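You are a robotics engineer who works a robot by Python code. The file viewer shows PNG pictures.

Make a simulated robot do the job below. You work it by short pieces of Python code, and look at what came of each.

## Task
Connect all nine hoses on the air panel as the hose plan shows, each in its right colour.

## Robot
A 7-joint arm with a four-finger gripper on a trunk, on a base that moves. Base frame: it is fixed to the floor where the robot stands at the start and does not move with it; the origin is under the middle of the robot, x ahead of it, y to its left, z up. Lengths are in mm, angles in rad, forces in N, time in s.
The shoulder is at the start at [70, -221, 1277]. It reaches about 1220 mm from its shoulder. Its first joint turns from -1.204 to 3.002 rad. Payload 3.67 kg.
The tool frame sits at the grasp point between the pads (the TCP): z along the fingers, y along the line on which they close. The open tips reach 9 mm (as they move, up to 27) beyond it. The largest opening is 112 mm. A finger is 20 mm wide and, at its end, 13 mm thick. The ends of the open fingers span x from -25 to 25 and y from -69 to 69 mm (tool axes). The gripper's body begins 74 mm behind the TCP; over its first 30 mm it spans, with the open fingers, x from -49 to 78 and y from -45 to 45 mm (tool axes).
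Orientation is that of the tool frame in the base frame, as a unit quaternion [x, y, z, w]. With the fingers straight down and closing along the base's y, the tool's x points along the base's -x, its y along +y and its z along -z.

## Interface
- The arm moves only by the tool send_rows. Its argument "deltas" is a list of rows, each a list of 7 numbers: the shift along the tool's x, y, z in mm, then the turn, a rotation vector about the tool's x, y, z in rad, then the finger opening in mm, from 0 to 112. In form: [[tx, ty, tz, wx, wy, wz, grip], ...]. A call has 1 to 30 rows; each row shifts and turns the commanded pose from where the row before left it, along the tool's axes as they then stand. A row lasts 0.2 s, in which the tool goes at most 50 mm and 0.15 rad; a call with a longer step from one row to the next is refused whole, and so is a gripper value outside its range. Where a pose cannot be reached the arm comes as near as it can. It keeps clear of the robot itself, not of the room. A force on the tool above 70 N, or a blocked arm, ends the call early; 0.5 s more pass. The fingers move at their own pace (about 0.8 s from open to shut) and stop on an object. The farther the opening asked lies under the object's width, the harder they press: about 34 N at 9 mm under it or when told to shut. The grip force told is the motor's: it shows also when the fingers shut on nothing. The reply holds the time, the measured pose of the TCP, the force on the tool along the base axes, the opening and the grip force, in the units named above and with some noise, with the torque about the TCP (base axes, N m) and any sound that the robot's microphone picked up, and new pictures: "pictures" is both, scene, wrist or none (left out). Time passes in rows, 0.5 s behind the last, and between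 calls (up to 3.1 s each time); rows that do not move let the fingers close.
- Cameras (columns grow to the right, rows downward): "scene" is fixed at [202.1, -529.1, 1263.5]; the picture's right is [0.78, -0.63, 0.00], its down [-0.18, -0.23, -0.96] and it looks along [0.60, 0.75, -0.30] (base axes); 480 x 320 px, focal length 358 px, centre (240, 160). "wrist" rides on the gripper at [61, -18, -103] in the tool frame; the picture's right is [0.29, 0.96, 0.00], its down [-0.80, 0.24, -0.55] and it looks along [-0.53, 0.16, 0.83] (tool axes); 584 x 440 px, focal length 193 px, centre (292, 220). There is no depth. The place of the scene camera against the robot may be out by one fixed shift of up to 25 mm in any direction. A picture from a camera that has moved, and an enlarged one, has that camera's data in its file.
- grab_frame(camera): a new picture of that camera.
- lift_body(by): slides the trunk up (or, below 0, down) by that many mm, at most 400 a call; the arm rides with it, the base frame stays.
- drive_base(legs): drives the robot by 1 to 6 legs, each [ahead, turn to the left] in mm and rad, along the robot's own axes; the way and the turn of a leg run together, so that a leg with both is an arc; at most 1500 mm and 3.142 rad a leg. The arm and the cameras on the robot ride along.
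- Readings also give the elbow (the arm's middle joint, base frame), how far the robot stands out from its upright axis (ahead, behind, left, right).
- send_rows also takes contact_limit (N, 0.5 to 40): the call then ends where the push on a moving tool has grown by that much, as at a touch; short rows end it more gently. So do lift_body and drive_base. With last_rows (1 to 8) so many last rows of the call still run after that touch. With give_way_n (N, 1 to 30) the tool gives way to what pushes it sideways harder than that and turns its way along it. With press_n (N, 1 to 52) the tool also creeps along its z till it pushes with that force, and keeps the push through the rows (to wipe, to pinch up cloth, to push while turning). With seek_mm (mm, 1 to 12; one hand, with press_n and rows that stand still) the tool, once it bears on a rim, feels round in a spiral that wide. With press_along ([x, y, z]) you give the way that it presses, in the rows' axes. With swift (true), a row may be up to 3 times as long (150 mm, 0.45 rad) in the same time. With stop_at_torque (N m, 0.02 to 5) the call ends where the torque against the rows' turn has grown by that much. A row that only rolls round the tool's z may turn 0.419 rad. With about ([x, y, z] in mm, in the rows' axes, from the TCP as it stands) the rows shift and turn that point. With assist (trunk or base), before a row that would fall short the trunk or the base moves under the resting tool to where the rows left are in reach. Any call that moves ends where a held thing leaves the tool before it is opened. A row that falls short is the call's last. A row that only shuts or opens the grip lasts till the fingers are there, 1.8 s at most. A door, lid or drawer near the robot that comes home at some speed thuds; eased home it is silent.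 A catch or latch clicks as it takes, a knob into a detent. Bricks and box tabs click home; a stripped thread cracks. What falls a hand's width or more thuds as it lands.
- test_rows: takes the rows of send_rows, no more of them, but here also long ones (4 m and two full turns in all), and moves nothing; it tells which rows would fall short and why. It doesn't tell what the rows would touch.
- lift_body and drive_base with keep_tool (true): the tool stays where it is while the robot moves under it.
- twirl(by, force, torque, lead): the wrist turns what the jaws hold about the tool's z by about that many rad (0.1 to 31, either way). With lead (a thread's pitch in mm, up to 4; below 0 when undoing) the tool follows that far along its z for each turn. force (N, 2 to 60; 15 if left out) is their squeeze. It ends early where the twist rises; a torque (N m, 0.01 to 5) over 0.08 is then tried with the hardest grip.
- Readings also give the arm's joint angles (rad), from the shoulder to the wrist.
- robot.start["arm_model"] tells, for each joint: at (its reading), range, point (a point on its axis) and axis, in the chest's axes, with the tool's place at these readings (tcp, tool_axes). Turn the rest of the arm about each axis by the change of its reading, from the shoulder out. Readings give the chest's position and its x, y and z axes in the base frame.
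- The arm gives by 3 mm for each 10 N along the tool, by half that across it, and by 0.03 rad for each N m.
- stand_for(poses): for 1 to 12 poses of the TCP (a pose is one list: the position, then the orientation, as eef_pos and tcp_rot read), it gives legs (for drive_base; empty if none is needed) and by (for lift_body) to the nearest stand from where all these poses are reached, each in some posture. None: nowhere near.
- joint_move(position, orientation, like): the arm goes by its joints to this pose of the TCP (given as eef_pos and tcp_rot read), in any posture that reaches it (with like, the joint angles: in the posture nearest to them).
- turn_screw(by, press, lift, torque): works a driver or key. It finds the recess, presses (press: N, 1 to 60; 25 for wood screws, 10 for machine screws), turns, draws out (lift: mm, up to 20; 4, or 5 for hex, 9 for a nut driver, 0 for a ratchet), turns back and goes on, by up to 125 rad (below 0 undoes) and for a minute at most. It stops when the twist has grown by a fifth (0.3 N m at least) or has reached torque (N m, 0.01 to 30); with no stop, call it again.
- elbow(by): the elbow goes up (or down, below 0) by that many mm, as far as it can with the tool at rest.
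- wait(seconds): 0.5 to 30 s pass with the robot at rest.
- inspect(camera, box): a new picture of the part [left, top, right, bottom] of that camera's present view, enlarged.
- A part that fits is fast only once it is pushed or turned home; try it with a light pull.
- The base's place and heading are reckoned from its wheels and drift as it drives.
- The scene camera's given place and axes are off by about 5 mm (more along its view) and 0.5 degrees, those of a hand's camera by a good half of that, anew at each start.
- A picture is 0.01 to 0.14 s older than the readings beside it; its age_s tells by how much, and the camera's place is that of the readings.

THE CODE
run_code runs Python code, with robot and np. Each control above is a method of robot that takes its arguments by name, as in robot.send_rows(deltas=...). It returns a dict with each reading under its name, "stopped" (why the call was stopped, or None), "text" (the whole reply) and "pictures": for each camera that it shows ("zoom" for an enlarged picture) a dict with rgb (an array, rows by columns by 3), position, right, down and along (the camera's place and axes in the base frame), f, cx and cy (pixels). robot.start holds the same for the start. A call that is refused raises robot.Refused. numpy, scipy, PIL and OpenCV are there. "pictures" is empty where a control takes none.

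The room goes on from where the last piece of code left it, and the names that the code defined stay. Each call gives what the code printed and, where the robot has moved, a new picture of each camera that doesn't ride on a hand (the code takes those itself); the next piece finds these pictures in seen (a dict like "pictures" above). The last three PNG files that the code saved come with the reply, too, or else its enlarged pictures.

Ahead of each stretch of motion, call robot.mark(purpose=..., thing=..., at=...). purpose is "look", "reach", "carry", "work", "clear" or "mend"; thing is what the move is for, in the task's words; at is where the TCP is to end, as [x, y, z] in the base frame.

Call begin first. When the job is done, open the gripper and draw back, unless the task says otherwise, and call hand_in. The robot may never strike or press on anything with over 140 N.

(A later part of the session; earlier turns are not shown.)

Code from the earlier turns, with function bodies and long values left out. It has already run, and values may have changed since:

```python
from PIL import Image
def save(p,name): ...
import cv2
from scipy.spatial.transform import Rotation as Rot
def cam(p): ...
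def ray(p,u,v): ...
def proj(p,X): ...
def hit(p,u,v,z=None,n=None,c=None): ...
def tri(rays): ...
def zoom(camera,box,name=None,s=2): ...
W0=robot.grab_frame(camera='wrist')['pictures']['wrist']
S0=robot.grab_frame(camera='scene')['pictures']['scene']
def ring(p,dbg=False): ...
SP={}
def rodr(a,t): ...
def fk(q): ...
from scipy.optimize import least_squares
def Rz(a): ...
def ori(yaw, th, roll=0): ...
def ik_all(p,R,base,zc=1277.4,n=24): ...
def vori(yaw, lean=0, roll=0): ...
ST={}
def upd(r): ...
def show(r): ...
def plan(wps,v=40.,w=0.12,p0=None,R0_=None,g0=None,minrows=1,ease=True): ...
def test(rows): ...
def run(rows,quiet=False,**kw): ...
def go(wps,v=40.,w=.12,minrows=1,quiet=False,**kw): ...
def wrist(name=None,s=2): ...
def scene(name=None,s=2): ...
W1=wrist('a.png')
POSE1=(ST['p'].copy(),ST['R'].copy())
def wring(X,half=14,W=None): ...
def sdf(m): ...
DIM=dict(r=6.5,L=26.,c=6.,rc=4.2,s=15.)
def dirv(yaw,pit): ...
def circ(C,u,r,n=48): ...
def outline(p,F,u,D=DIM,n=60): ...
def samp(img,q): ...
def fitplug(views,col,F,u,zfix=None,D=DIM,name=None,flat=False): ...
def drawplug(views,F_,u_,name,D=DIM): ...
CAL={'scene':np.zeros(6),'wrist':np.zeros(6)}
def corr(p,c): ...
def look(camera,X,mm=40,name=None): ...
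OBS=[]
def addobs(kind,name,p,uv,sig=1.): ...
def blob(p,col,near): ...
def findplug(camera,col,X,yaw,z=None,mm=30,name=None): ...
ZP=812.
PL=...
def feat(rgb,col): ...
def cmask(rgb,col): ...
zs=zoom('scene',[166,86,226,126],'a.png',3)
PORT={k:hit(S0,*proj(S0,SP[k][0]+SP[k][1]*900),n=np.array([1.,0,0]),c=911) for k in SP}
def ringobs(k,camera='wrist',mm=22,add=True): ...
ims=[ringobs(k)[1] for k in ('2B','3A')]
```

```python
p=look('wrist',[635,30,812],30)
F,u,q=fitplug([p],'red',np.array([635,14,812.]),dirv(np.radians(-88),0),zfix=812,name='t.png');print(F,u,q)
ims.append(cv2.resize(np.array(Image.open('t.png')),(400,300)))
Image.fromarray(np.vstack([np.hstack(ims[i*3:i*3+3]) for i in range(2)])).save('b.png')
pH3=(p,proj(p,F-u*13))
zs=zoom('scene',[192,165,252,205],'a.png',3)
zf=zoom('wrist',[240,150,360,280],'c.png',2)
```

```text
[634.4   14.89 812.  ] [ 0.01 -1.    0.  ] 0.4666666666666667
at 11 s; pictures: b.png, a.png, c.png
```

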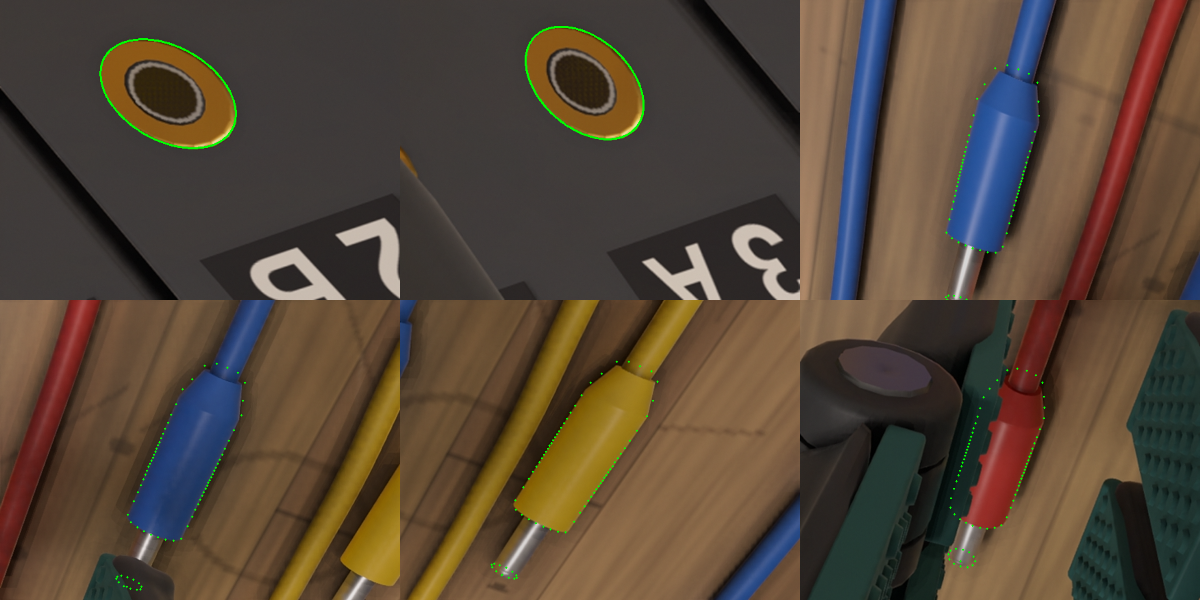

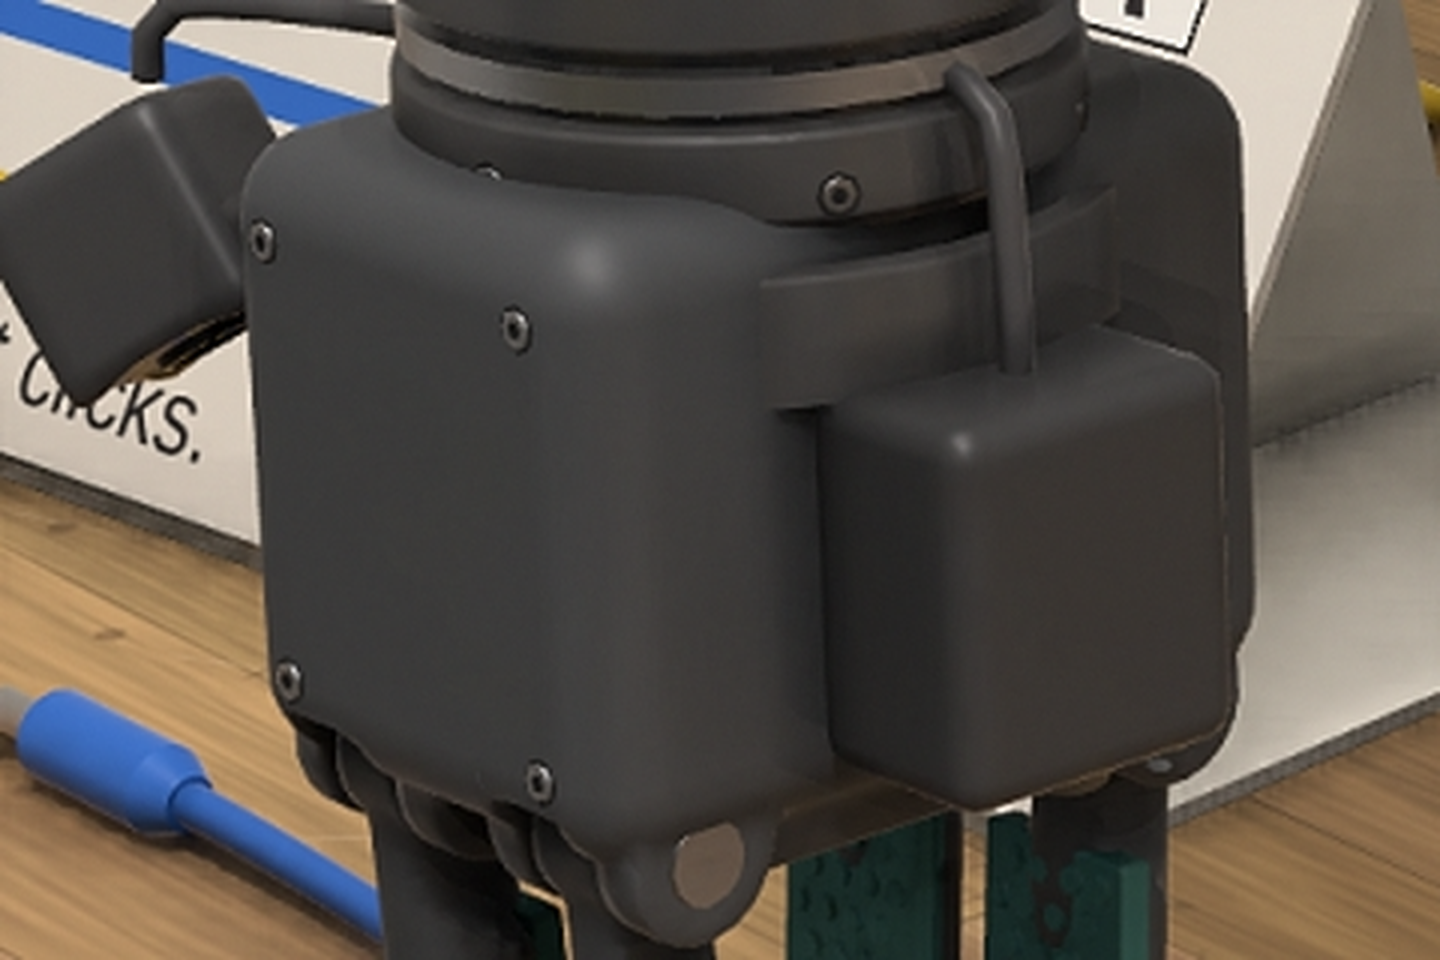

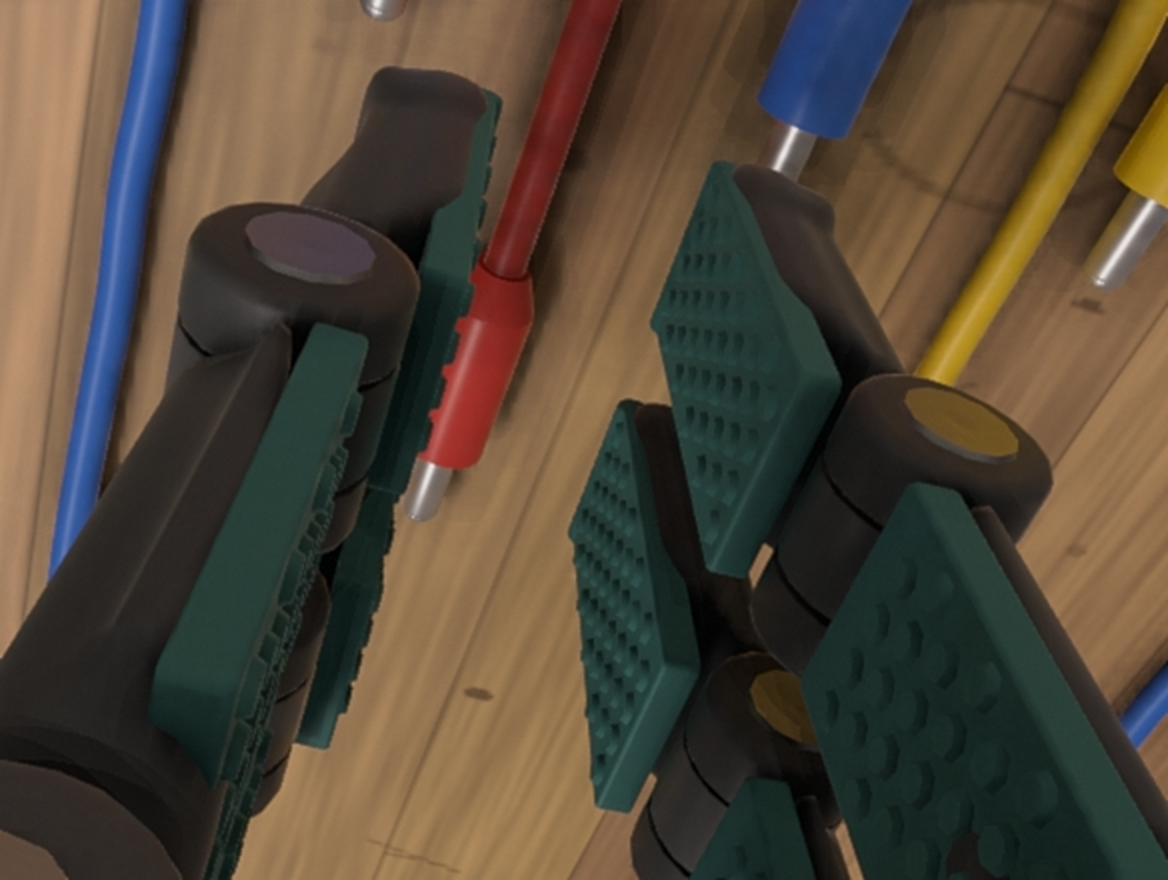

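```python
for k,uv in {'sA':(262,242),'sB':(516,329),'sC':(288,680),'sD':(539,782)}.items(): addobs('scene',k,zs,np.array(uv)/3)
addobs('wrist','H3R',pH3[0],pH3[1],2.)
G=22.3/2
for nm,uv in {('t',25,G):(716,163),('t',5,G):(652,325),('t',-5,G):(620,403),('t',-25,G):(570,537),('t',25,-G):(502,98),('u',25,G):(815,377),('u',5,G):(706,568),('u',-5,G):(672,660),('u',-25,G):(597,803)}.items():
    addobs('wrist',nm,zf,np.array(uv)/2,2.)
def portpos(P):
    x,y,z,yaw,pv,pp,yP,yS,yL,yG,dAB,z1,z2,dx1,dx2,dx3=P
    L={'P':(dx3,yP,0),'SUP':(dx2,yS,0)}
    for i in range(4):
        for j,c in enumerate('AB'): L['%d%s'%(i+1,c)]=(0,-i*pv-j*pp,0)
    for n,yy,zz in (('L',yL,z1),('G',yG,z1),('C',yL,z2),('H',yG,z2)):
        L[n+'A']=(dx1,yy,zz);L[n+'B']=(dx1,yy-dAB,zz)
    R=Rz(yaw/1000);return {k:np.array([x,y,z])+R@np.array(v,float) for k,v in L.items()}
P0=np.array([911,125,883,0,82,40,47,127,82,-148,110,100,195,0,0,0.])
def BA(verbose=True,extra=None):
    global PORT,ZP,PAN,BAX
    pl=sorted({o['name'] for o in OBS if isinstance(o['name'],str) and o['name'][0]=='H' and o['name'][1].isdigit()})
    keys=[];ix=[]
    for o in OBS:
        k=tuple(o['pose'][0].round(1))
        if k not in keys: keys.append(k)
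        ix.append(keys.index(k))
    pl0=np.array([[*PL[k][1]] for k in pl],float).ravel()
    x0=np.r_[np.zeros(12),P0,812,20,45,-137,-87,25,-19,pl0,np.zeros(6*len(keys))]
    n1=35+len(pl0)
    def f(x,det=False):
        C={'scene':x[:6],'wrist':x[6:12]};pt=portpos(x[12:28]);zp,a,b,s1,s2,zt,zu=x[28:35];E=x[n1:].reshape(-1,6);res=[]
        for i,k in enumerate(pl): pt[k]=np.array([x[35+2*i],x[36+2*i],zp])
        sc={'sA':(a,-b,s1),'sB':(-a,-b,s1),'sC':(a,-b,s2),'sD':(-a,-b,s2)}
        for o,i in zip(OBS,ix):
            p=corr(o['p'],C[o['kind']]);n=o['name'];tp,tR=o['pose'];dR=Rot.from_rotvec(E[i,3:]/1000).as_matrix()
            if isinstance(n,tuple): X=tp+tR@np.array([n[1],n[2],zt if n[0]=='t' else zu])
            elif n in sc: X=tp+E[i,:3]+dR@tR@np.array(sc[n])
            else:
                X=pt[n]
                if o['kind']=='wrist': X=tp+dR.T@(X-tp-E[i,:3])
            d=(X-p['position'])@p['along'];res.append((proj(p,X)-o['uv'])*d/p['f']/(.25*o['sig']*(1.5 if n in pl else 1)))
        if det: return res
        pr=np.r_[x[:3]/15,x[3:6]/12,x[6:9]/3,x[9:12]/6,x[25:28]/1.5,(E[:,:3]/.4).ravel(),(E[:,3:]/1.5).ravel(),(x[20]-x[21]-230)/20,(x[33]-25.8)/1.]
        return np.r_[np.concatenate(res),pr,[] if extra is None else extra(pt,x)]
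    s=least_squares(f,x0,loss='soft_l1',x_scale=1.);x=s.x;BAX=x
    CAL['scene']=x[:6];CAL['wrist']=x[6:12];PORT=portpos(x[12:28]);ZP=x[28];PAN=x[12:28]
    sd=np.sqrt(np.diag(np.linalg.inv(s.jac.T@s.jac)))
    if verbose:
        print('scene',x[:6],sd[:6]);print('wrist',x[6:12],sd[6:12]);print('panel',x[12:28],'\n   sd',sd[12:28]);print('zp.. ',x[28:35],sd[28:35]);print('pose errs',x[n1:].reshape(-1,6))
        print([(o['kind'][0],o['name'],r.round(1).tolist()) for o,r in zip(OBS,f(x,True)) if np.abs(r).max()>1.5])
    return {k:np.array([x[35+2*i],x[36+2*i],x[28]]) for i,k in enumerate(pl)}
PLX=BA();print(PLX)
```

```text
scene [-5.04 12.57 -6.24  6.57  8.44  4.06] [4.01 2.53 4.36 1.48 5.07 1.87]
wrist [-1.67 -3.   -1.95  1.41 -2.    2.44] [0.6  0.71 1.52 2.46 3.33 4.32]
panel [ 917.71  124.87  874.35    8.37   81.72   39.78   47.6   127.41   82.25 -147.24  109.75   99.52  194.21    0.48    0.37    0.4 ] 
   sd [1.96 1.75 1.98 5.43 0.46 0.29 0.52 0.8  0.68 1.03 0.64 0.63 1.08 0.66 0.54 0.49]
zp..  [ 805.89   18.92   41.07 -128.63  -86.72   25.72  -18.28] [2.21 0.18 0.92 1.97 2.   0.98 1.26]
pose errs [[-0.35 -0.34 -0.45 -0.79 -0.04  1.4 ]
 [ 0.36  0.35  0.47  0.31  0.48 -2.02]]
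[('w', '2A', [267.4, -113.5]), ('w', ('t', -5, 11.15), [1.5, -0.3]), ('w', ('t', 25, -11.15), [2.3, -0.1]), ('w', ('u', 25, 11.15), [-3.2, -1.4]), ('w', ('u', -5, 11.15), [-2.5, -0.2]), ('w', ('u', -25, 11.15), [-2.1, 1.6])]
{'H1R': array([580.56, -85.09, 805.89]), 'H2R': array([606.73, 102.38, 805.89]), 'H3R': array([632.34,  26.91, 805.89]), 'H4R': array([662.25,  93.03, 805.89]), 'H5L': array([678.71, 349.11, 805.89]), 'H5R': array([ 716.35, -160.58,  805.89]), 'H6R': array([711.81,  98.87, 805.89]), 'H7L': array([762.24, 386.04, 805.89]), 'H7R': array([ 774.06, -125.19,  805.89])}
at 11 s; pictures: none, as the robot has not moved
```

```python
for o in OBS:
    if o['kind']=='wrist' and o['name']=='2A': o['name']='3A'
PLX=BA();print(PLX)
F,u,q,p=findplug('scene','red',(632,14),-88);print(F,np.degrees(np.arctan2(u[1],u[0])),q)
p=look('wrist',[632,27,806],30)
F2,u2,q=fitplug([p],'red',F,u,zfix=ZP,name='t.png');print(F2,np.degrees(np.arctan2(u2[1],u2[0])),q)
# barrel set-back and block outline
zc=look('scene',PORT['GA']+np.array([10,-50,10]),50,'a.png')
```

```text
scene [ -7.07  11.02 -10.39   5.78  11.03   4.64] [3.91 2.38 2.71 1.36 4.94 1.87]
wrist [-1.47 -3.19 -3.1  -0.26 -3.25  2.41] [0.6  0.71 1.53 2.24 3.33 4.34]
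panel [ 920.06  125.42  873.98    7.     82.2    40.09   47.15  127.42   82.07 -148.47  110.26  100.34  195.61   -0.02    0.08    0.09] 
   sd [1.37 1.69 1.82 5.31 0.29 0.23 0.36 0.53 0.47 0.75 0.42 0.41 0.68 0.56 0.51 0.41]
zp..  [ 805.82   18.95   41.8  -130.06  -87.98   25.79  -18.48] [1.89 0.15 0.88 1.97 1.99 0.98 1.29]
pose errs [[-0.41 -0.13 -0.08 -0.23 -0.33  0.46]
 [ 0.44  0.14  0.08  0.31  1.24 -0.62]]
[('w', ('t', 25, -11.15), [2.2, 0.5]), ('w', ('u', 25, 11.15), [-3.7, -1.0]), ('w', ('u', 5, 11.15), [-1.6, 0.6]), ('w', ('u', -5, 11.15), [-2.9, -0.3]), ('w', ('u', -25, 11.15), [-2.3, 1.3])]
{'H1R': array([579.88, -85.72, 805.82]), 'H2R': array([606.53, 102.54, 805.82]), 'H3R': array([632.14,  26.77, 805.82]), 'H4R': array([662.29,  93.1 , 805.82]), 'H5L': array([679.22, 349.96, 805.82]), 'H5R': array([ 716.12, -161.84,  805.82]), 'H6R': array([712.07,  98.96, 805.82]), 'H7L': array([763.17, 386.89, 805.82]), 'H7R': array([ 774.33, -126.52,  805.82])}
[632.34  13.52 805.82] -88.43098690570416 0.8166666666666667
[632.2   13.65 805.82] -89.269894935221 0.5166666666666667
at 11 s; pictures: t.png, a.png
```

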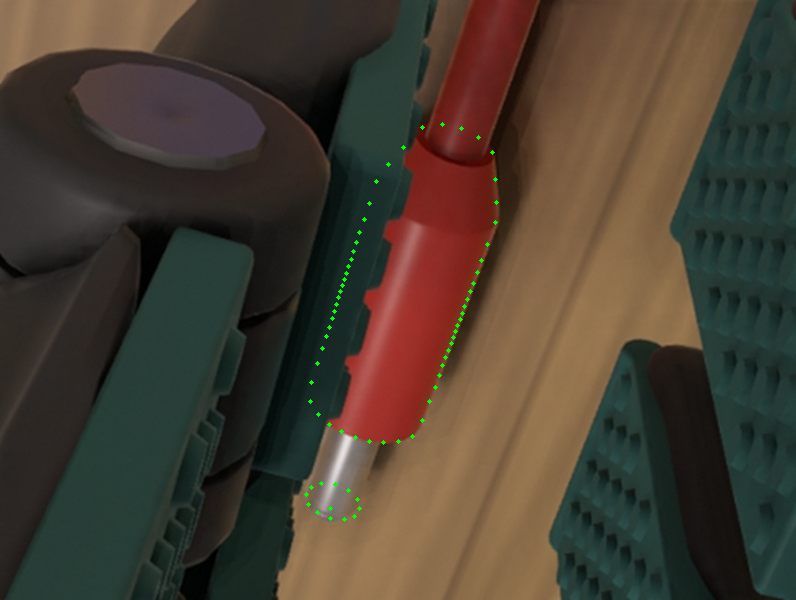

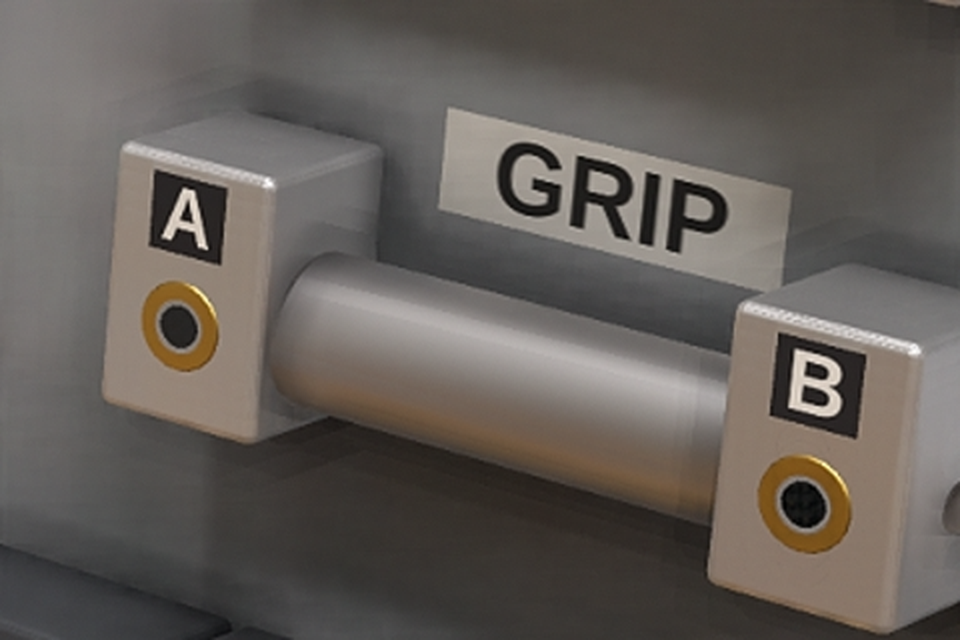

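```python
oo=[o for o in OBS if o['name']=='sA']
def toolray(o,uv):
    p=corr(o['p'],CAL['scene']);a,d=ray(p,uv[0]/3,uv[1]/3);tp,tR=o['pose'];return tR.T@(a-tp),tR.T@d
for n,a,b in [('box bottom near',(1160,714),(972,809)),('box bottom far',(1256,664),(1230,738)),('box top near',(1135,322),(962,440)),('box back bottom',(938,706),(836,765)),('pivot',(863,818),(709,865)),('band',(882,200),(763,283))]:
    print(n,tri([toolray(oo[0],a),toolray(oo[1],b)]))
zc_=zc
for uv in [(122,148),(272,183),(250,443),(104,398)]:
    print(hit(zc,uv[0]/2,uv[1]/2,n=np.array([1.,0,0]),c=921.5)-PORT['GA'])
```

```text
box bottom near (array([-48.88, -16.31, -86.19]), [0.5414276407259112, 0.5414276407258604])
box bottom far (array([-47.51,  14.86, -84.91]), [0.3217442903845192, 0.32174429038455554])
box top near (array([ -48.36,  -15.44, -120.23]), [0.2736857011433119, 0.27368570114334345])
box back bottom (array([-28.01, -15.18, -85.58]), [0.5001136172474063, 0.5001136172474182])
pivot (array([-24.89, -27.45, -78.09]), [0.021260966594976474, 0.021260966594984727])
band (array([ -27.42,  -20.25, -131.28]), [0.13498760829121761, 0.13498760829126763])
[ 0.42 14.12 26.98]
[  0.42 -14.72  27.67]
[  0.42 -14.69 -16.05]
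[  0.42  13.93 -15.91]
at 11 s; pictures: none, as the robot has not moved
```

```python
ZT=25.8;TAB=ZP-6
def grasp_pose(F,yaw,d=15,lean=2.5,h=0.3):
    R=vori(yaw,lean);u=dirv(np.radians(yaw),0)
    C=np.array([F[0],F[1],0])-u*(d+50*np.cos(np.radians(lean)));C[2]=TAB+h
    return C-R@np.array([25,0,ZT]),R
FR=np.array([632.3,13.6,ZP]);yawR=-88.6
gp,gR=grasp_pose(FR,yawR)
print(gp)
robot.mark(purpose='reach',thing='red hose',at=gp.round().tolist())
r=go([(gp+[0,0,16],gR,21),(gp+[0,0,4],gR,21)],v=14)
print(ST['p']-gp)
```

```text
[631.3   54.69 826.99]
{'stopped': None, 'clock': 12.0, 'eef_pos': [631.3, 55.8, 832.9], 'force': [0.1, 0.2, 0.3], 'ft_torque': [0.01, 0.02, 0.0], 'finger_gap': 20.9, 'grasp_force': 0.0, 'joint angles': [1.588, 0.984, 1.07, 2.108, 1.321, 1.201, 0.077], 'elbow': [644.6, -371.1, 1256.0]}
["joints allow a turn about the tool's z of: [2.967, -3.142]"]
pos err [0.   1.11 1.91] rot err [-0.26  0.04  0.46]
[0.   1.11 5.91]
at 12 s; pictures: scene
```

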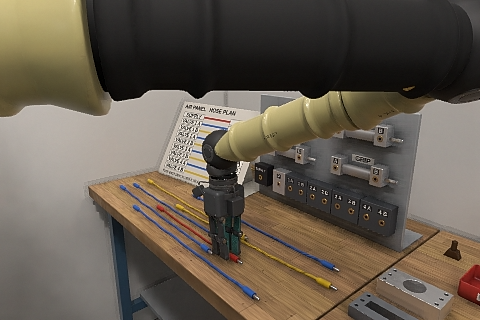

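```python
def line(dv,n,g=None):
    d=ST['R'].T@np.asarray(dv,float)/n
    return [[float(d[0]),float(d[1]),float(d[2]),0,0,0,float(ST['g'] if g is None else g)] for _ in range(n)]
e=gp-ST['p']
r=run(line([e[0],e[1],-2.5],2)+line([0,0,-7],7),contact_limit=2.)
print(ST['p']-gp, np.degrees(Rot.from_matrix(ST['R']@gR.T).as_rotvec()))
print(r['text'])
look('scene',FR+[0,25,8],30,'a.png');look('wrist',FR+[0,20,0],35,'b.png');
```

```text
{'stopped': "stopped in row 8: the force on the tool changed by as much as was asked; the commanded pose now lies on the row's line, as far along as the tool got", 'clock': 14.6, 'eef_pos': [631.1, 55.4, 828.0], 'force': [1.0, -0.2, 1.4], 'ft_torque': [-0.01, -0.02, -0.01], 'finger_gap': 20.9, 'grasp_force': 0.1, 'joint angles': [1.583, 0.983, 1.066, 2.107, 1.314, 1.194, 0.08], 'elbow': [647.3, -368.2, 1255.7]}
["joints allow a turn about the tool's z of: [2.967, -3.142]", "stopped in row 8: the force on the tool changed by as much as was asked; the commanded pose now lies on the row's line, as far along as the tool got"]
[-0.2   0.71  1.01] [-0.26  0.04  0.46]
clock: 14.6
eef_pos: [631.1, 55.4, 828.0]
tcp_rot: [0.695, 0.718, -0.017, 0.017]
force: [1.0, -0.2, 1.4]
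ft_torque: [-0.01, -0.02, -0.01]
finger_gap: 20.9
grasp_force: 0.1
joint angles: [1.583, 0.983, 1.066, 2.107, 1.314, 1.194, 0.08]
elbow: [647.3, -368.2, 1255.7]
joints allow a turn about the tool's z of: [2.967, -3.142]
trunk travel left (down, up): [-718.0, 122.0]
robot x, y, heading: [-2.0, 0.8, 0.513]
stands out: [643.0, 280.0, 300.0, 728.0]
chest position: [-0.7, -0.1, 1270.0]
chest axes: [[0.8738, 0.4862, -0.0001], [-0.4862, 0.8738, 0.0006], [0.0004, -0.0005, 1.0]]
stopped in row 8: the force on the tool changed by as much as was asked; the commanded pose now lies on the row's line, as far along as the tool got
at 15 s; pictures: scene, a.png, b.png
```

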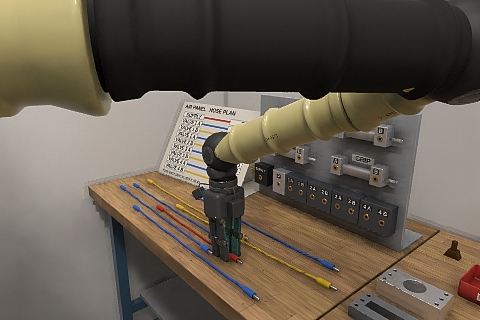

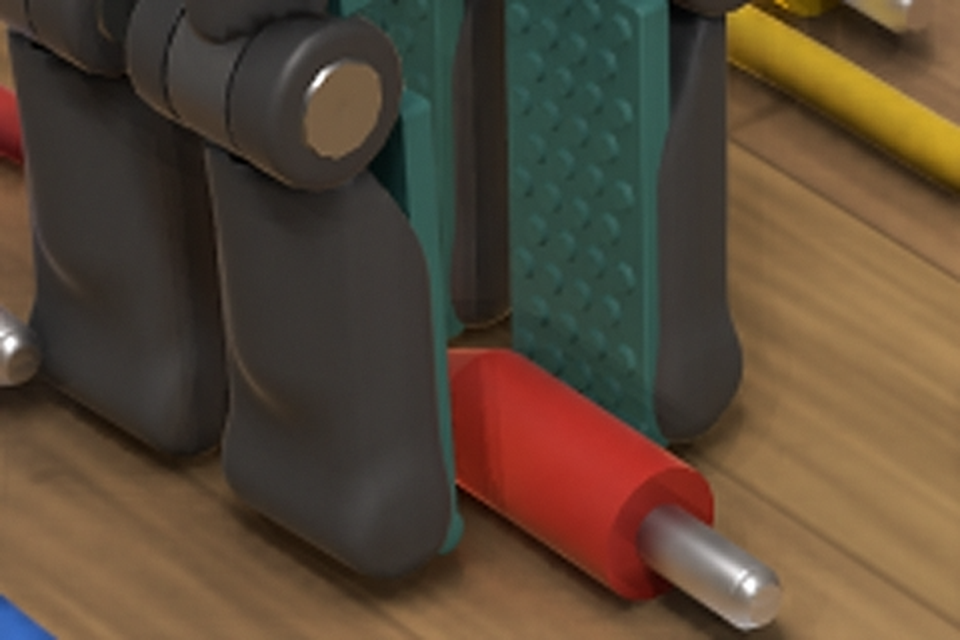

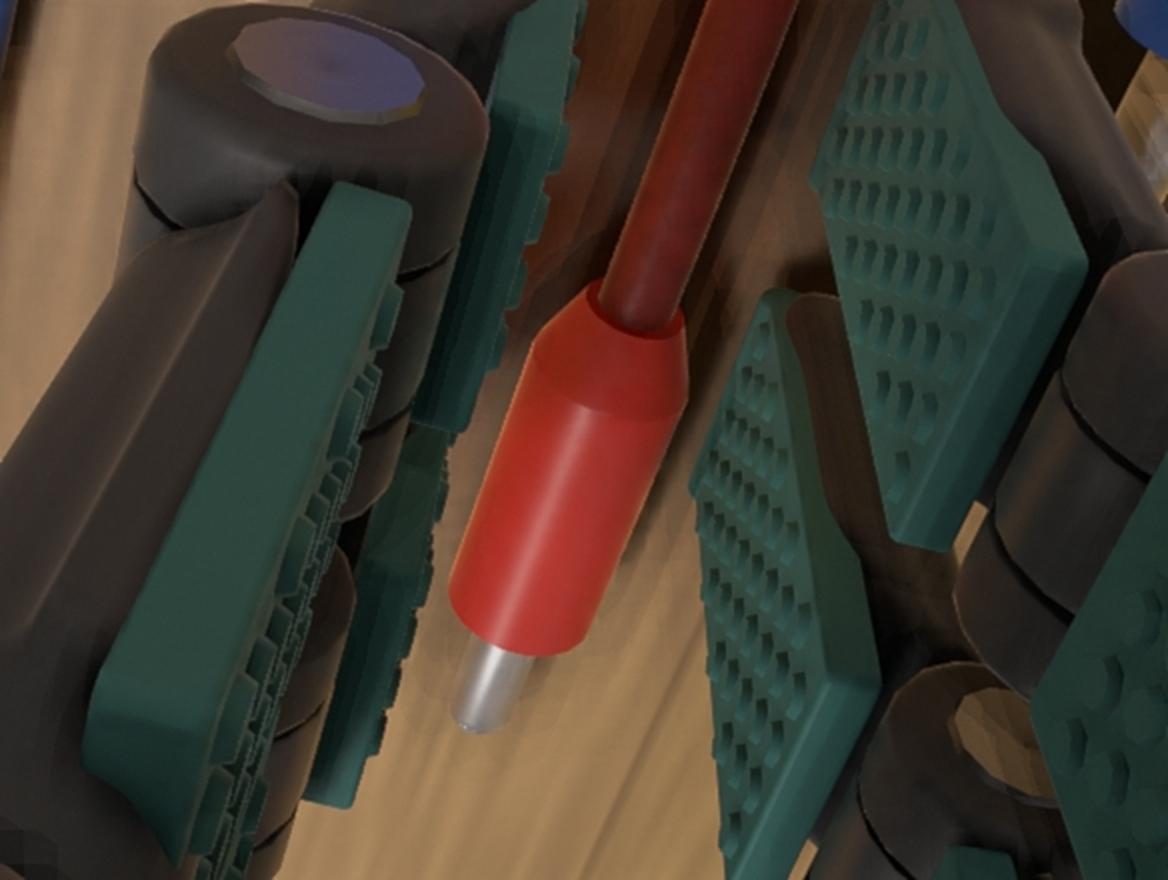

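```python
ZTOUCH=828.0
p=look('wrist',FR+[0,20,0],35)
F,u,q=fitplug([p],'red',FR,dirv(np.radians(yawR),0),zfix=ZP+.7);print(F,u,q,'tool',ST['R'].T@(F-ST['p']))
r=run(line([0,-.3,-0.4],1,g=12)+line([0,0,-0.5],1,g=2)+line([0,0,0],2,g=2))
vs=[look('scene',FR+[0,20,5],25),look('wrist',FR+[0,15,0],25)]
F,u,q=fitplug(vs,'red',F,u,name='a.png');print(F,u,q,'tool',ST['R'].T@(F-ST['p']),ST['R'].T@u)
```

```text
[631.81  15.96 806.52] [ 0.01 -1.    0.  ] 0.95 tool [-38.36  -0.56  23.35]
{'stopped': None, 'clock': 15.7, 'eef_pos': [631.6, 54.6, 828.1], 'force': [-0.2, 1.5, 2.9], 'ft_torque': [-0.05, -0.02, 0.05], 'finger_gap': 12.8, 'grasp_force': 31.1, 'joint angles': [1.583, 0.986, 1.065, 2.107, 1.312, 1.192, 0.079], 'elbow': [645.2, -368.9, 1258.3]}
['mean force: [0.69, 1.49, 2.53]', "joints allow a turn about the tool's z of: [2.967, -3.142]"]
[631.77  13.32 805.36] [-0.2  -0.97  0.17] 0.23333333333333334 tool [-40.13  -1.16  24.7 ] [-0.97 -0.23 -0.12]
at 16 s; pictures: scene, a.png
```

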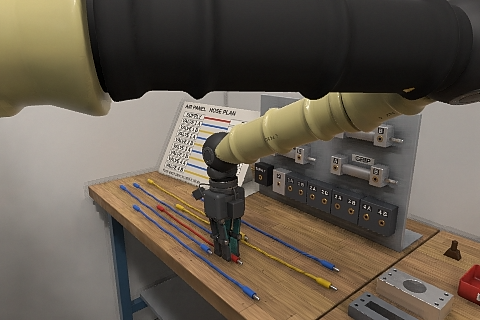

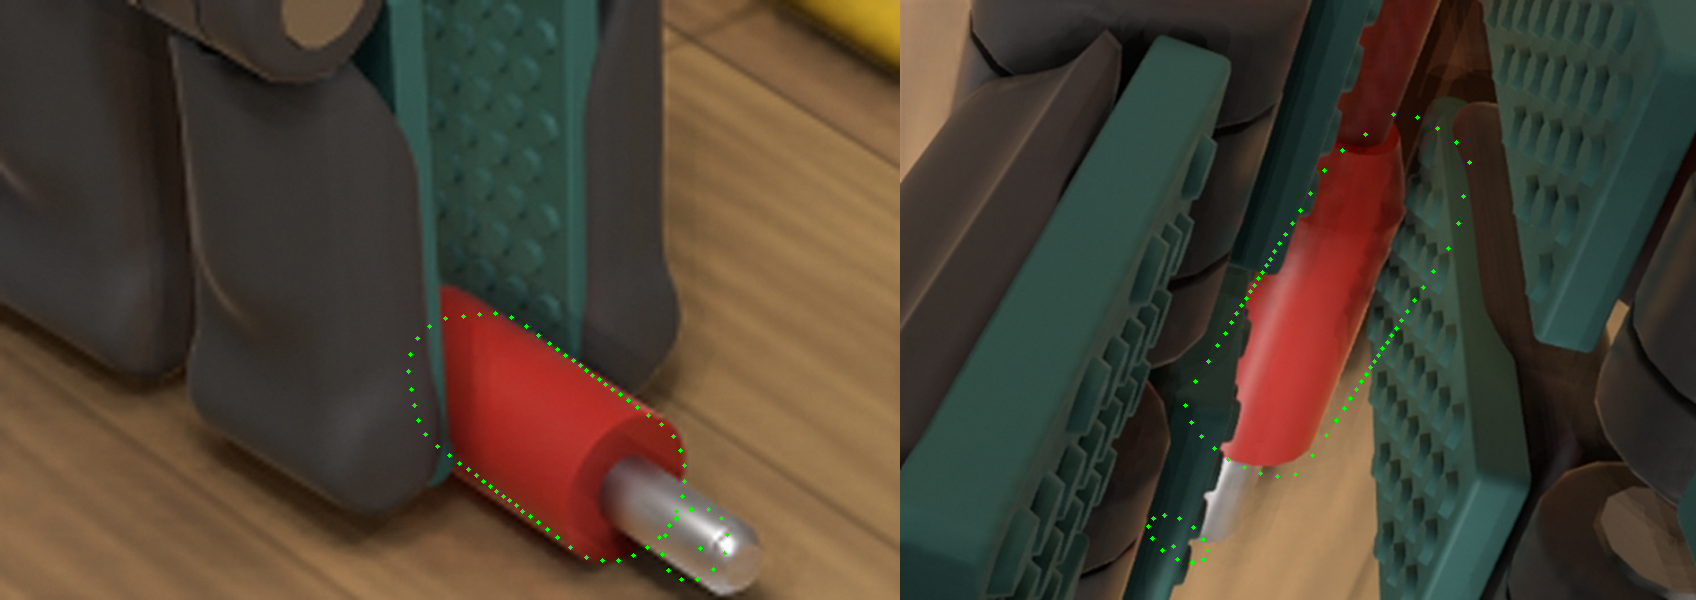

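```python
np.set_printoptions(precision=3)
for i in range(4):
    r=robot.grab_frame(camera='wrist');pp=r['pictures']['wrist'];print([k for k in r if k not in('pictures','text')] if i==0 else '',r.get('eef_pos'),r.get('tcp_rot'),pp['position'],pp['right'],pp['along'])
print(ST['p'],ST['R'].T@(pp['position']-ST['p']))
print(W1['position'],POSE1[1].T@(W1['position']-POSE1[0]))
np.set_printoptions(precision=2)
OBS.append(dict(kind='wrist',name='H3R',p={k:p['raw'][k] for k in('position','right','down','along','f','cx','cy')},uv=proj(p,np.array([631.81,15.96,806.52])-dirv(np.radians(-89.4),0)*13),sig=1.,pose=(np.array([631.1,55.4,828.0]),ST['R'].copy())))
EXTRA=lambda pt,x:np.r_[(x[28]-6-(828.2-1.0-x[33]))/.3,(x[33]-26.4)/.5,(x[23]-100)/.1,(x[24]-195)/.1,(x[16]-82)/.1,(x[17]-40)/.1,(x[22]-110)/.1,x[25:28]/.1]
PLX=BA(extra=EXTRA)
```

```text
['stopped', 'taken'] None None [610.6 121.2 927.9] [ 0.948  0.319 -0.015] [ 0.177 -0.563 -0.807]
 None None [610.6 121.2 927.9] [ 0.948  0.319 -0.015] [ 0.177 -0.563 -0.807]
 None None [610.6 121.2 927.9] [ 0.948  0.319 -0.015] [ 0.177 -0.563 -0.807]
 None None [610.6 121.2 927.9] [ 0.948  0.319 -0.015] [ 0.177 -0.563 -0.807]
[631.6  54.6 828.1] [  62.372  -18.901 -102.903]
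[ 559.   171.9 1140.2] [  62.072  -17.997 -103.492]
scene [-6.85 10.34 -7.88  5.57  9.77  4.7 ] [3.68 1.12 0.95 1.06 4.68 1.73]
wrist [-1.65 -3.24 -3.52 -0.22 -2.26  1.52] [0.52 0.53 0.75 2.09 2.94 4.13]
panel [ 918.79  126.33  874.75    7.71   81.99   40.     46.96  127.02   81.8  -148.12  109.99  100.01  195.01    0.     -0.      0.  ] 
   sd [0.7  1.51 0.7  4.89 0.08 0.09 0.28 0.3  0.29 0.28 0.09 0.08 0.09 0.1  0.1  0.09]
zp..  [ 806.84   18.9    42.22 -130.58  -88.65   26.29  -18.45] [0.56 0.14 0.71 0.82 0.83 0.47 0.87]
pose errs [[-0.51 -0.   -0.45 -0.29 -0.53  0.51]
 [ 0.31  0.34  0.24  0.35  1.46 -0.72]
 [ 0.08 -0.34  0.26 -0.16 -0.02  0.03]]
[('w', ('t', 25, -11.15), [2.4, 0.5]), ('w', ('u', 25, 11.15), [-3.7, -0.9]), ('w', ('u', 5, 11.15), [-1.6, 0.6]), ('w', ('u', -5, 11.15), [-2.8, -0.3]), ('w', ('u', -25, 11.15), [-2.3, 1.2])]
at 16 s; pictures: none, as the robot has not moved
```

```python
def camM(p):
    M=np.stack([p['right'],p['down'],p['along']],1);U,_,Vt=np.linalg.svd(M);return U@Vt
PAIRS=[(np.array(robot.start['eef_pos']),Rot.from_quat(robot.start['tcp_rot']).as_matrix(),W0['position'],camM(W0))]
seenk=set()
for o in OBS:
    k=tuple(o['pose'][0].round(1))
    if o['kind']=='wrist' and k not in seenk:
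        seenk.add(k);PAIRS.append((o['pose'][0],o['pose'][1],o['p']['position'],camM(o['p'])))
PAIRS.append((ST['p'],ST['R'],pp['position'],camM(pp)))
ms=np.array([R.T@(c-p) for p,R,c,M in PAIRS]);print(ms)
MR=Rot.from_matrix(np.array([R.T@M for p,R,c,M in PAIRS])).mean().as_matrix();MP=ms.mean(0)
print(MP,[np.degrees(Rot.from_matrix(MR.T@R.T@M).as_rotvec()) for p,R,c,M in PAIRS])
def posefromcam(p):
    R=camM(p)@MR.T;return p['position']-R@MP,R
def upd(r):
    ST['r']=r;pw=robot.grab_frame(camera='wrist')['pictures']['wrist']
    PAIRS.append((np.array(r['eef_pos'],float),Rot.from_quat(r['tcp_rot']).as_matrix(),pw['position'],camM(pw)))
    ST['p'],ST['R']=posefromcam(pw);ST['W']=pw
    return r
newp={}
for o in OBS:
    if o['kind']=='wrist': newp[tuple(o['pose'][0].round(1))]=posefromcam(o['p'])
for o in OBS: o['pose']=newp[tuple(o['pose'][0].round(1))]
print({k:v[0] for k,v in newp.items()})
ST['p'],ST['R']=posefromcam(pp);print(ST['p'])
```

```text
[[  61.6   -18.1  -101.56]
 [  62.07  -18.   -103.49]
 [  61.61  -18.52 -103.97]
 [  61.17  -17.94 -102.35]
 [  62.37  -18.9  -102.9 ]]
[  61.76  -18.29 -102.85] [array([ 0.05, -0.06, -0.  ]), array([0.07, 0.06, 0.18]), array([-0.06,  0.02, -0.09]), array([-0.06, -0.01, -0.08]), array([-0.  , -0.01, -0.01])]
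{(np.float64(611.2), np.float64(128.3), np.float64(1038.9)): array([ 611.25,  128.93, 1039.44]), (np.float64(634.0), np.float64(59.4), np.float64(870.7)): array([633.84,  59.2 , 871.89]), (np.float64(631.1), np.float64(55.4), np.float64(828.0)): array([631.48,  54.68, 827.59])}
[630.95  55.18 828.12]
at 16 s; pictures: none, as the robot has not moved
```

```python
EXTRA=lambda pt,x:np.r_[(x[28]-6-(828.0-1.0-x[33]))/.4,(x[33]-26.4)/.5,(x[23]-100)/.1,(x[24]-195)/.1,(x[16]-82)/.1,(x[17]-40)/.1,(x[22]-110)/.1,x[25:28]/.1]
PLX=BA(extra=EXTRA)
def fingers_hide(p,uv,X,gap,pose=None):
    tp,tR=pose or (ST['p'],ST['R']);o=tR.T@(p['position']-tp)
    D=p['along']+np.outer((uv[:,0]-p['cx'])/p['f'],p['right'])+np.outer((uv[:,1]-p['cy'])/p['f'],p['down']);D=D@tR
    Xt=tR.T@(X-tp);hid=np.zeros(len(uv),bool);s=-1 if o[1]<0 else 1;g=gap/2-1.0
    boxes=[((-26,g,-20),(26,g+15,27)),((-27,g+1,-36),(27,g+21,-15)),((-26,g+4,-50),(26,g+24,-30))]
    for lo,hi in boxes:
        lo=np.array(lo,float);hi=np.array(hi,float)
        if s<0: lo[1],hi[1]=-hi[1],-lo[1]
        t1=(lo-o)/D;t2=(hi-o)/D;tn=np.minimum(t1,t2).max(1);tf=np.maximum(t1,t2).min(1)
        hid|=(tn<tf)&(tn<np.linalg.norm(Xt-o)/np.linalg.norm(D,axis=1)+10)
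    return hid
def inhand(col,x0,name='a.png',cams=('scene','wrist'),mm=24,free_scene=.7):
    """x0=(x,z,pitch deg) of the plug's face in the tool frame; pitch>0: stem toward the fingertips' side"""
    tp,tR=ST['p'],ST['R'];gap=ST['r']['finger_gap']
    def un(x):
        a=np.radians(x[2]);return tp+tR@np.array([x[0],x[3],x[1]]),tR@np.array([-np.cos(a),np.radians(x[4]),np.sin(a)])
    x=np.r_[x0[:3],0,0,0,0.];F,u=un(x)
    vs=[look(c,F-u*6,mm) for c in cams];S=[sdf(cmask(p['rgb'],col)) for p in vs];xi=x.copy()
    def sh(c,p,x): return (x[5]*p['right']+x[6]*p['down']) if c=='scene' else 0
    for sc,ls in((1.5,'soft_l1'),(.5,'cauchy'),(.25,'cauchy')):
        F,u=un(x);W=[]
        for c,p in zip(cams,vs):
            ol=outline(p,F+sh(c,p,x),u,n=120);w=~fingers_hide(p,ol,F-u*13,gap)
            k=p['f']/((F-p['position'])@p['along'])
            w&=np.linalg.norm(ol-proj(p,F-u*33),axis=1)>4.2*k
            if (p['position']-F)@u>0:
                a=proj(p,F);b=proj(p,F+u*14);t=np.clip((ol-a)@(b-a)/((b-a)@(b-a)),0,1);w&=np.linalg.norm(ol-a-t[:,None]*(b-a),axis=1)>3.6*k
            W.append(w)
        def f(x):
            F_,u_=un(x)
            return np.concatenate([(samp(s,outline(p,F_+sh(c,p,x),u_,n=120))*((F_-p['position'])@p['along'])/p['f'])[w] for c,p,s,w in zip(cams,vs,S,W)]+[[x[3]*.5,x[4]*.3,x[5]*.4/free_scene,x[6]*.4/free_scene,(x[1]-xi[1])*.15,(x[2]-xi[2])*.03]])
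        xx=x.copy();x=xx+least_squares(lambda d:f(xx+d-1),np.ones(7),loss=ls,f_scale=sc,diff_step=.03).x-1
    F,u=un(x);res=f(x)[:-6];ims=[]
    for c,p,w in zip(cams,vs,W):
        k=600/p['rgb'].shape[0];im=cv2.resize(p['rgb'],None,fx=k,fy=k,interpolation=cv2.INTER_CUBIC);F2=F+sh(c,p,x)
        for q in np.vstack([outline(p,F2,u,n=120)[w],proj(p,circ(F2+u*12.5,u,3,12)),proj(p,circ(F2+u*14.5,u,1.6,8))]): cv2.circle(im,(int(q[0]*k),int(q[1]*k)),2,(0,255,0),-1)
        ims.append(im)
    Image.fromarray(np.hstack(ims)).save(name)
    print('in hand x,z,pitch,y,yaw,shift',x,'q',np.mean(abs(res)<.35).round(2),[int(w.sum()) for w in W],'world pitch',np.degrees(np.arcsin(u[2])).round(1))
    return x
IH=inhand('red',[-40,22.5,2.3])
```

```text
scene [-7.15 10.95 -8.26  5.98 10.51  4.6 ] [3.7  1.15 0.92 1.06 4.7  1.7 ]
wrist [-1.65 -2.49 -3.44  0.95 -3.22  1.62] [0.51 0.51 0.73 2.06 2.94 4.15]
panel [ 918.85  125.64  874.71    6.97   81.99   40.     46.97  127.02   81.81 -148.11  109.99  100.01  195.01   -0.     -0.      0.  ] 
   sd [0.66 1.51 0.73 4.89 0.08 0.09 0.28 0.3  0.29 0.28 0.09 0.08 0.09 0.1  0.1  0.09]
zp..  [ 806.72   18.91   41.78 -129.44  -87.47   26.3   -18.03] [0.61 0.14 0.68 0.81 0.81 0.47 0.86]
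pose errs [[-0.35 -0.01 -0.2  -0.39  0.32  0.38]
 [ 0.26  0.3  -0.03  0.42  0.44 -0.5 ]
 [ 0.05 -0.29  0.22 -0.14 -0.02  0.02]]
[('w', 'H1R', [0.4, -1.6]), ('w', ('t', 25, -11.15), [2.1, 0.4]), ('w', ('u', 25, 11.15), [-3.8, -1.2]), ('w', ('u', 5, 11.15), [-1.7, 0.6]), ('w', ('u', -5, 11.15), [-2.9, -0.3]), ('w', ('u', -25, 11.15), [-2.3, 1.4])]
in hand x,z,pitch,y,yaw,shift [-40.9   23.66   3.5   -1.17  -0.26   0.96   0.02] q 0.73 [76, 37] world pitch -0.7
at 16 s; pictures: a.png
```

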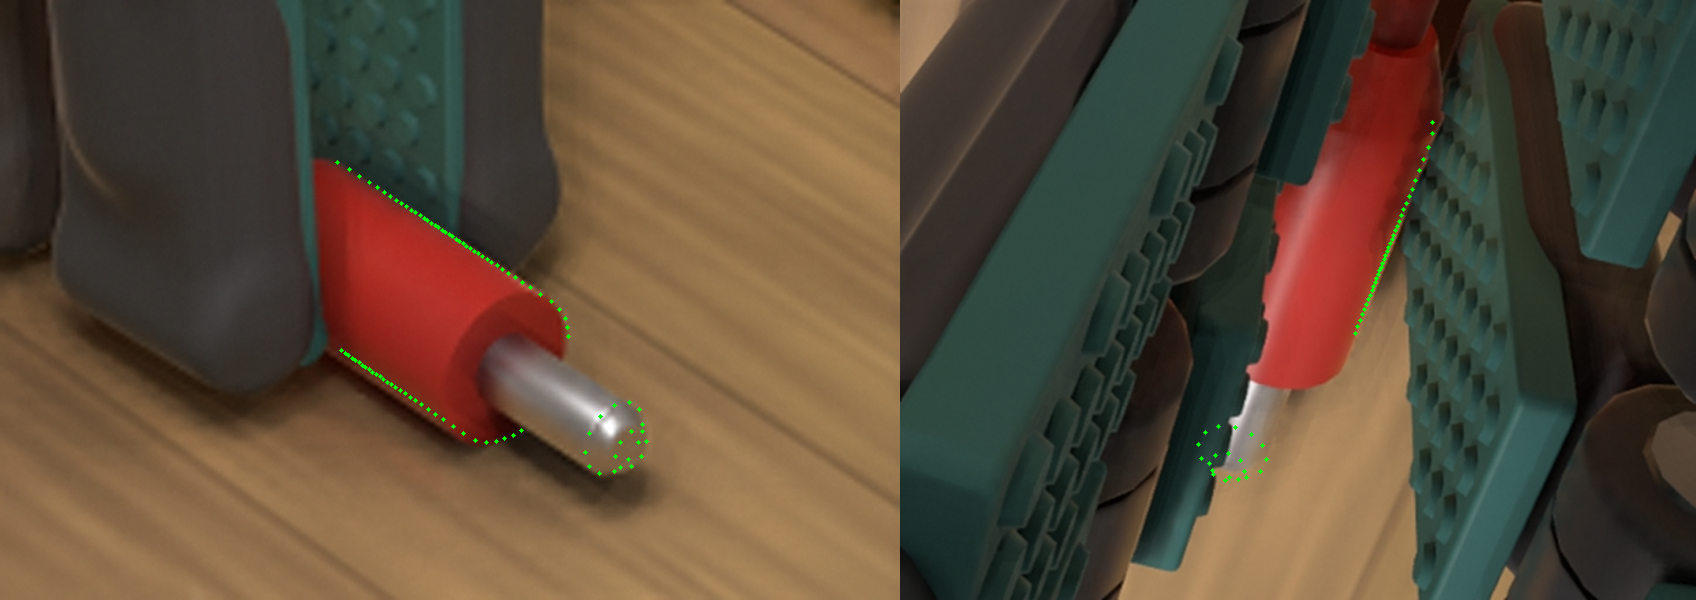

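```python
import inspect as _i
def fingers_hide(p,uv,X,gap,pose=None):
    tp,tR=pose or (ST['p'],ST['R']);o=tR.T@(p['position']-tp)
    D=p['along']+np.outer((uv[:,0]-p['cx'])/p['f'],p['right'])+np.outer((uv[:,1]-p['cy'])/p['f'],p['down']);D=D@tR
    Xt=tR.T@(X-tp);hid=np.zeros(len(uv),bool);s=-1 if o[1]<0 else 1;g=gap/2
    m=.2 if np.linalg.norm(o)<200 else 1.
    for lo,hi in [((-25-m,g-m-.2,-18.3),(25+m,g+14,26+m)),((-26,g+3.5,-34),(26,g+20,-17))]:
        lo=np.array(lo,float);hi=np.array(hi,float)
        if s<0: lo[1],hi[1]=-hi[1],-lo[1]
        t1=(lo-o)/D;t2=(hi-o)/D;tn=np.minimum(t1,t2).max(1);tf=np.maximum(t1,t2).min(1)
        hid|=(tn<tf)&(tn<np.linalg.norm(Xt-o)/np.linalg.norm(D,axis=1)+10)
    return hid
IH=inhand('red',[-40,23,2.5],'b.png')
robot.mark(purpose='carry',thing='red hose',at=[878,253,897])
p0=ST['p'].copy()
r=go([(p0+[0,2,25],None,2),([640,110,1020],vori(-80,3),2),([690,90,1185],vori(-50,3),2)],v=35,pictures='wrist')
pw=r['pictures']['wrist'];print(Rot.from_quat(r['tcp_rot']).as_matrix().T@(pw['position']-r['eef_pos']),pw['position'],ST['W']['position'])
scene('a.png');wrist('c.png');
```

```text
in hand x,z,pitch,y,yaw,shift [-39.55  24.3    3.26  -1.01  -0.43   1.65  -0.07] q 0.77 [76, 52] world pitch -0.5
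{'stopped': None, 'clock': 18.7, 'eef_pos': [688.8, 87.3, 1183.7], 'force': [-0.8, 0.8, -1.0], 'ft_torque': [-0.02, -0.02, -0.01], 'finger_gap': 12.8, 'grasp_force': 30.9, 'joint angles': [1.993, 0.993, 1.325, 2.04, 1.787, 1.602, -0.74], 'elbow': [622.6, -382.2, 1394.9]}
["joints allow a turn about the tool's z of: [4.538, -2.269]"]
pos err [-0.21 -2.75 -1.12] rot err [ 0.08 -0.11 -0.18]
[  61.49  -17.8  -102.98] [ 632.5  126.7 1283.6] [ 632.6  126.9 1283.3]
at 19 s; pictures: scene, b.png, a.png, c.png
```

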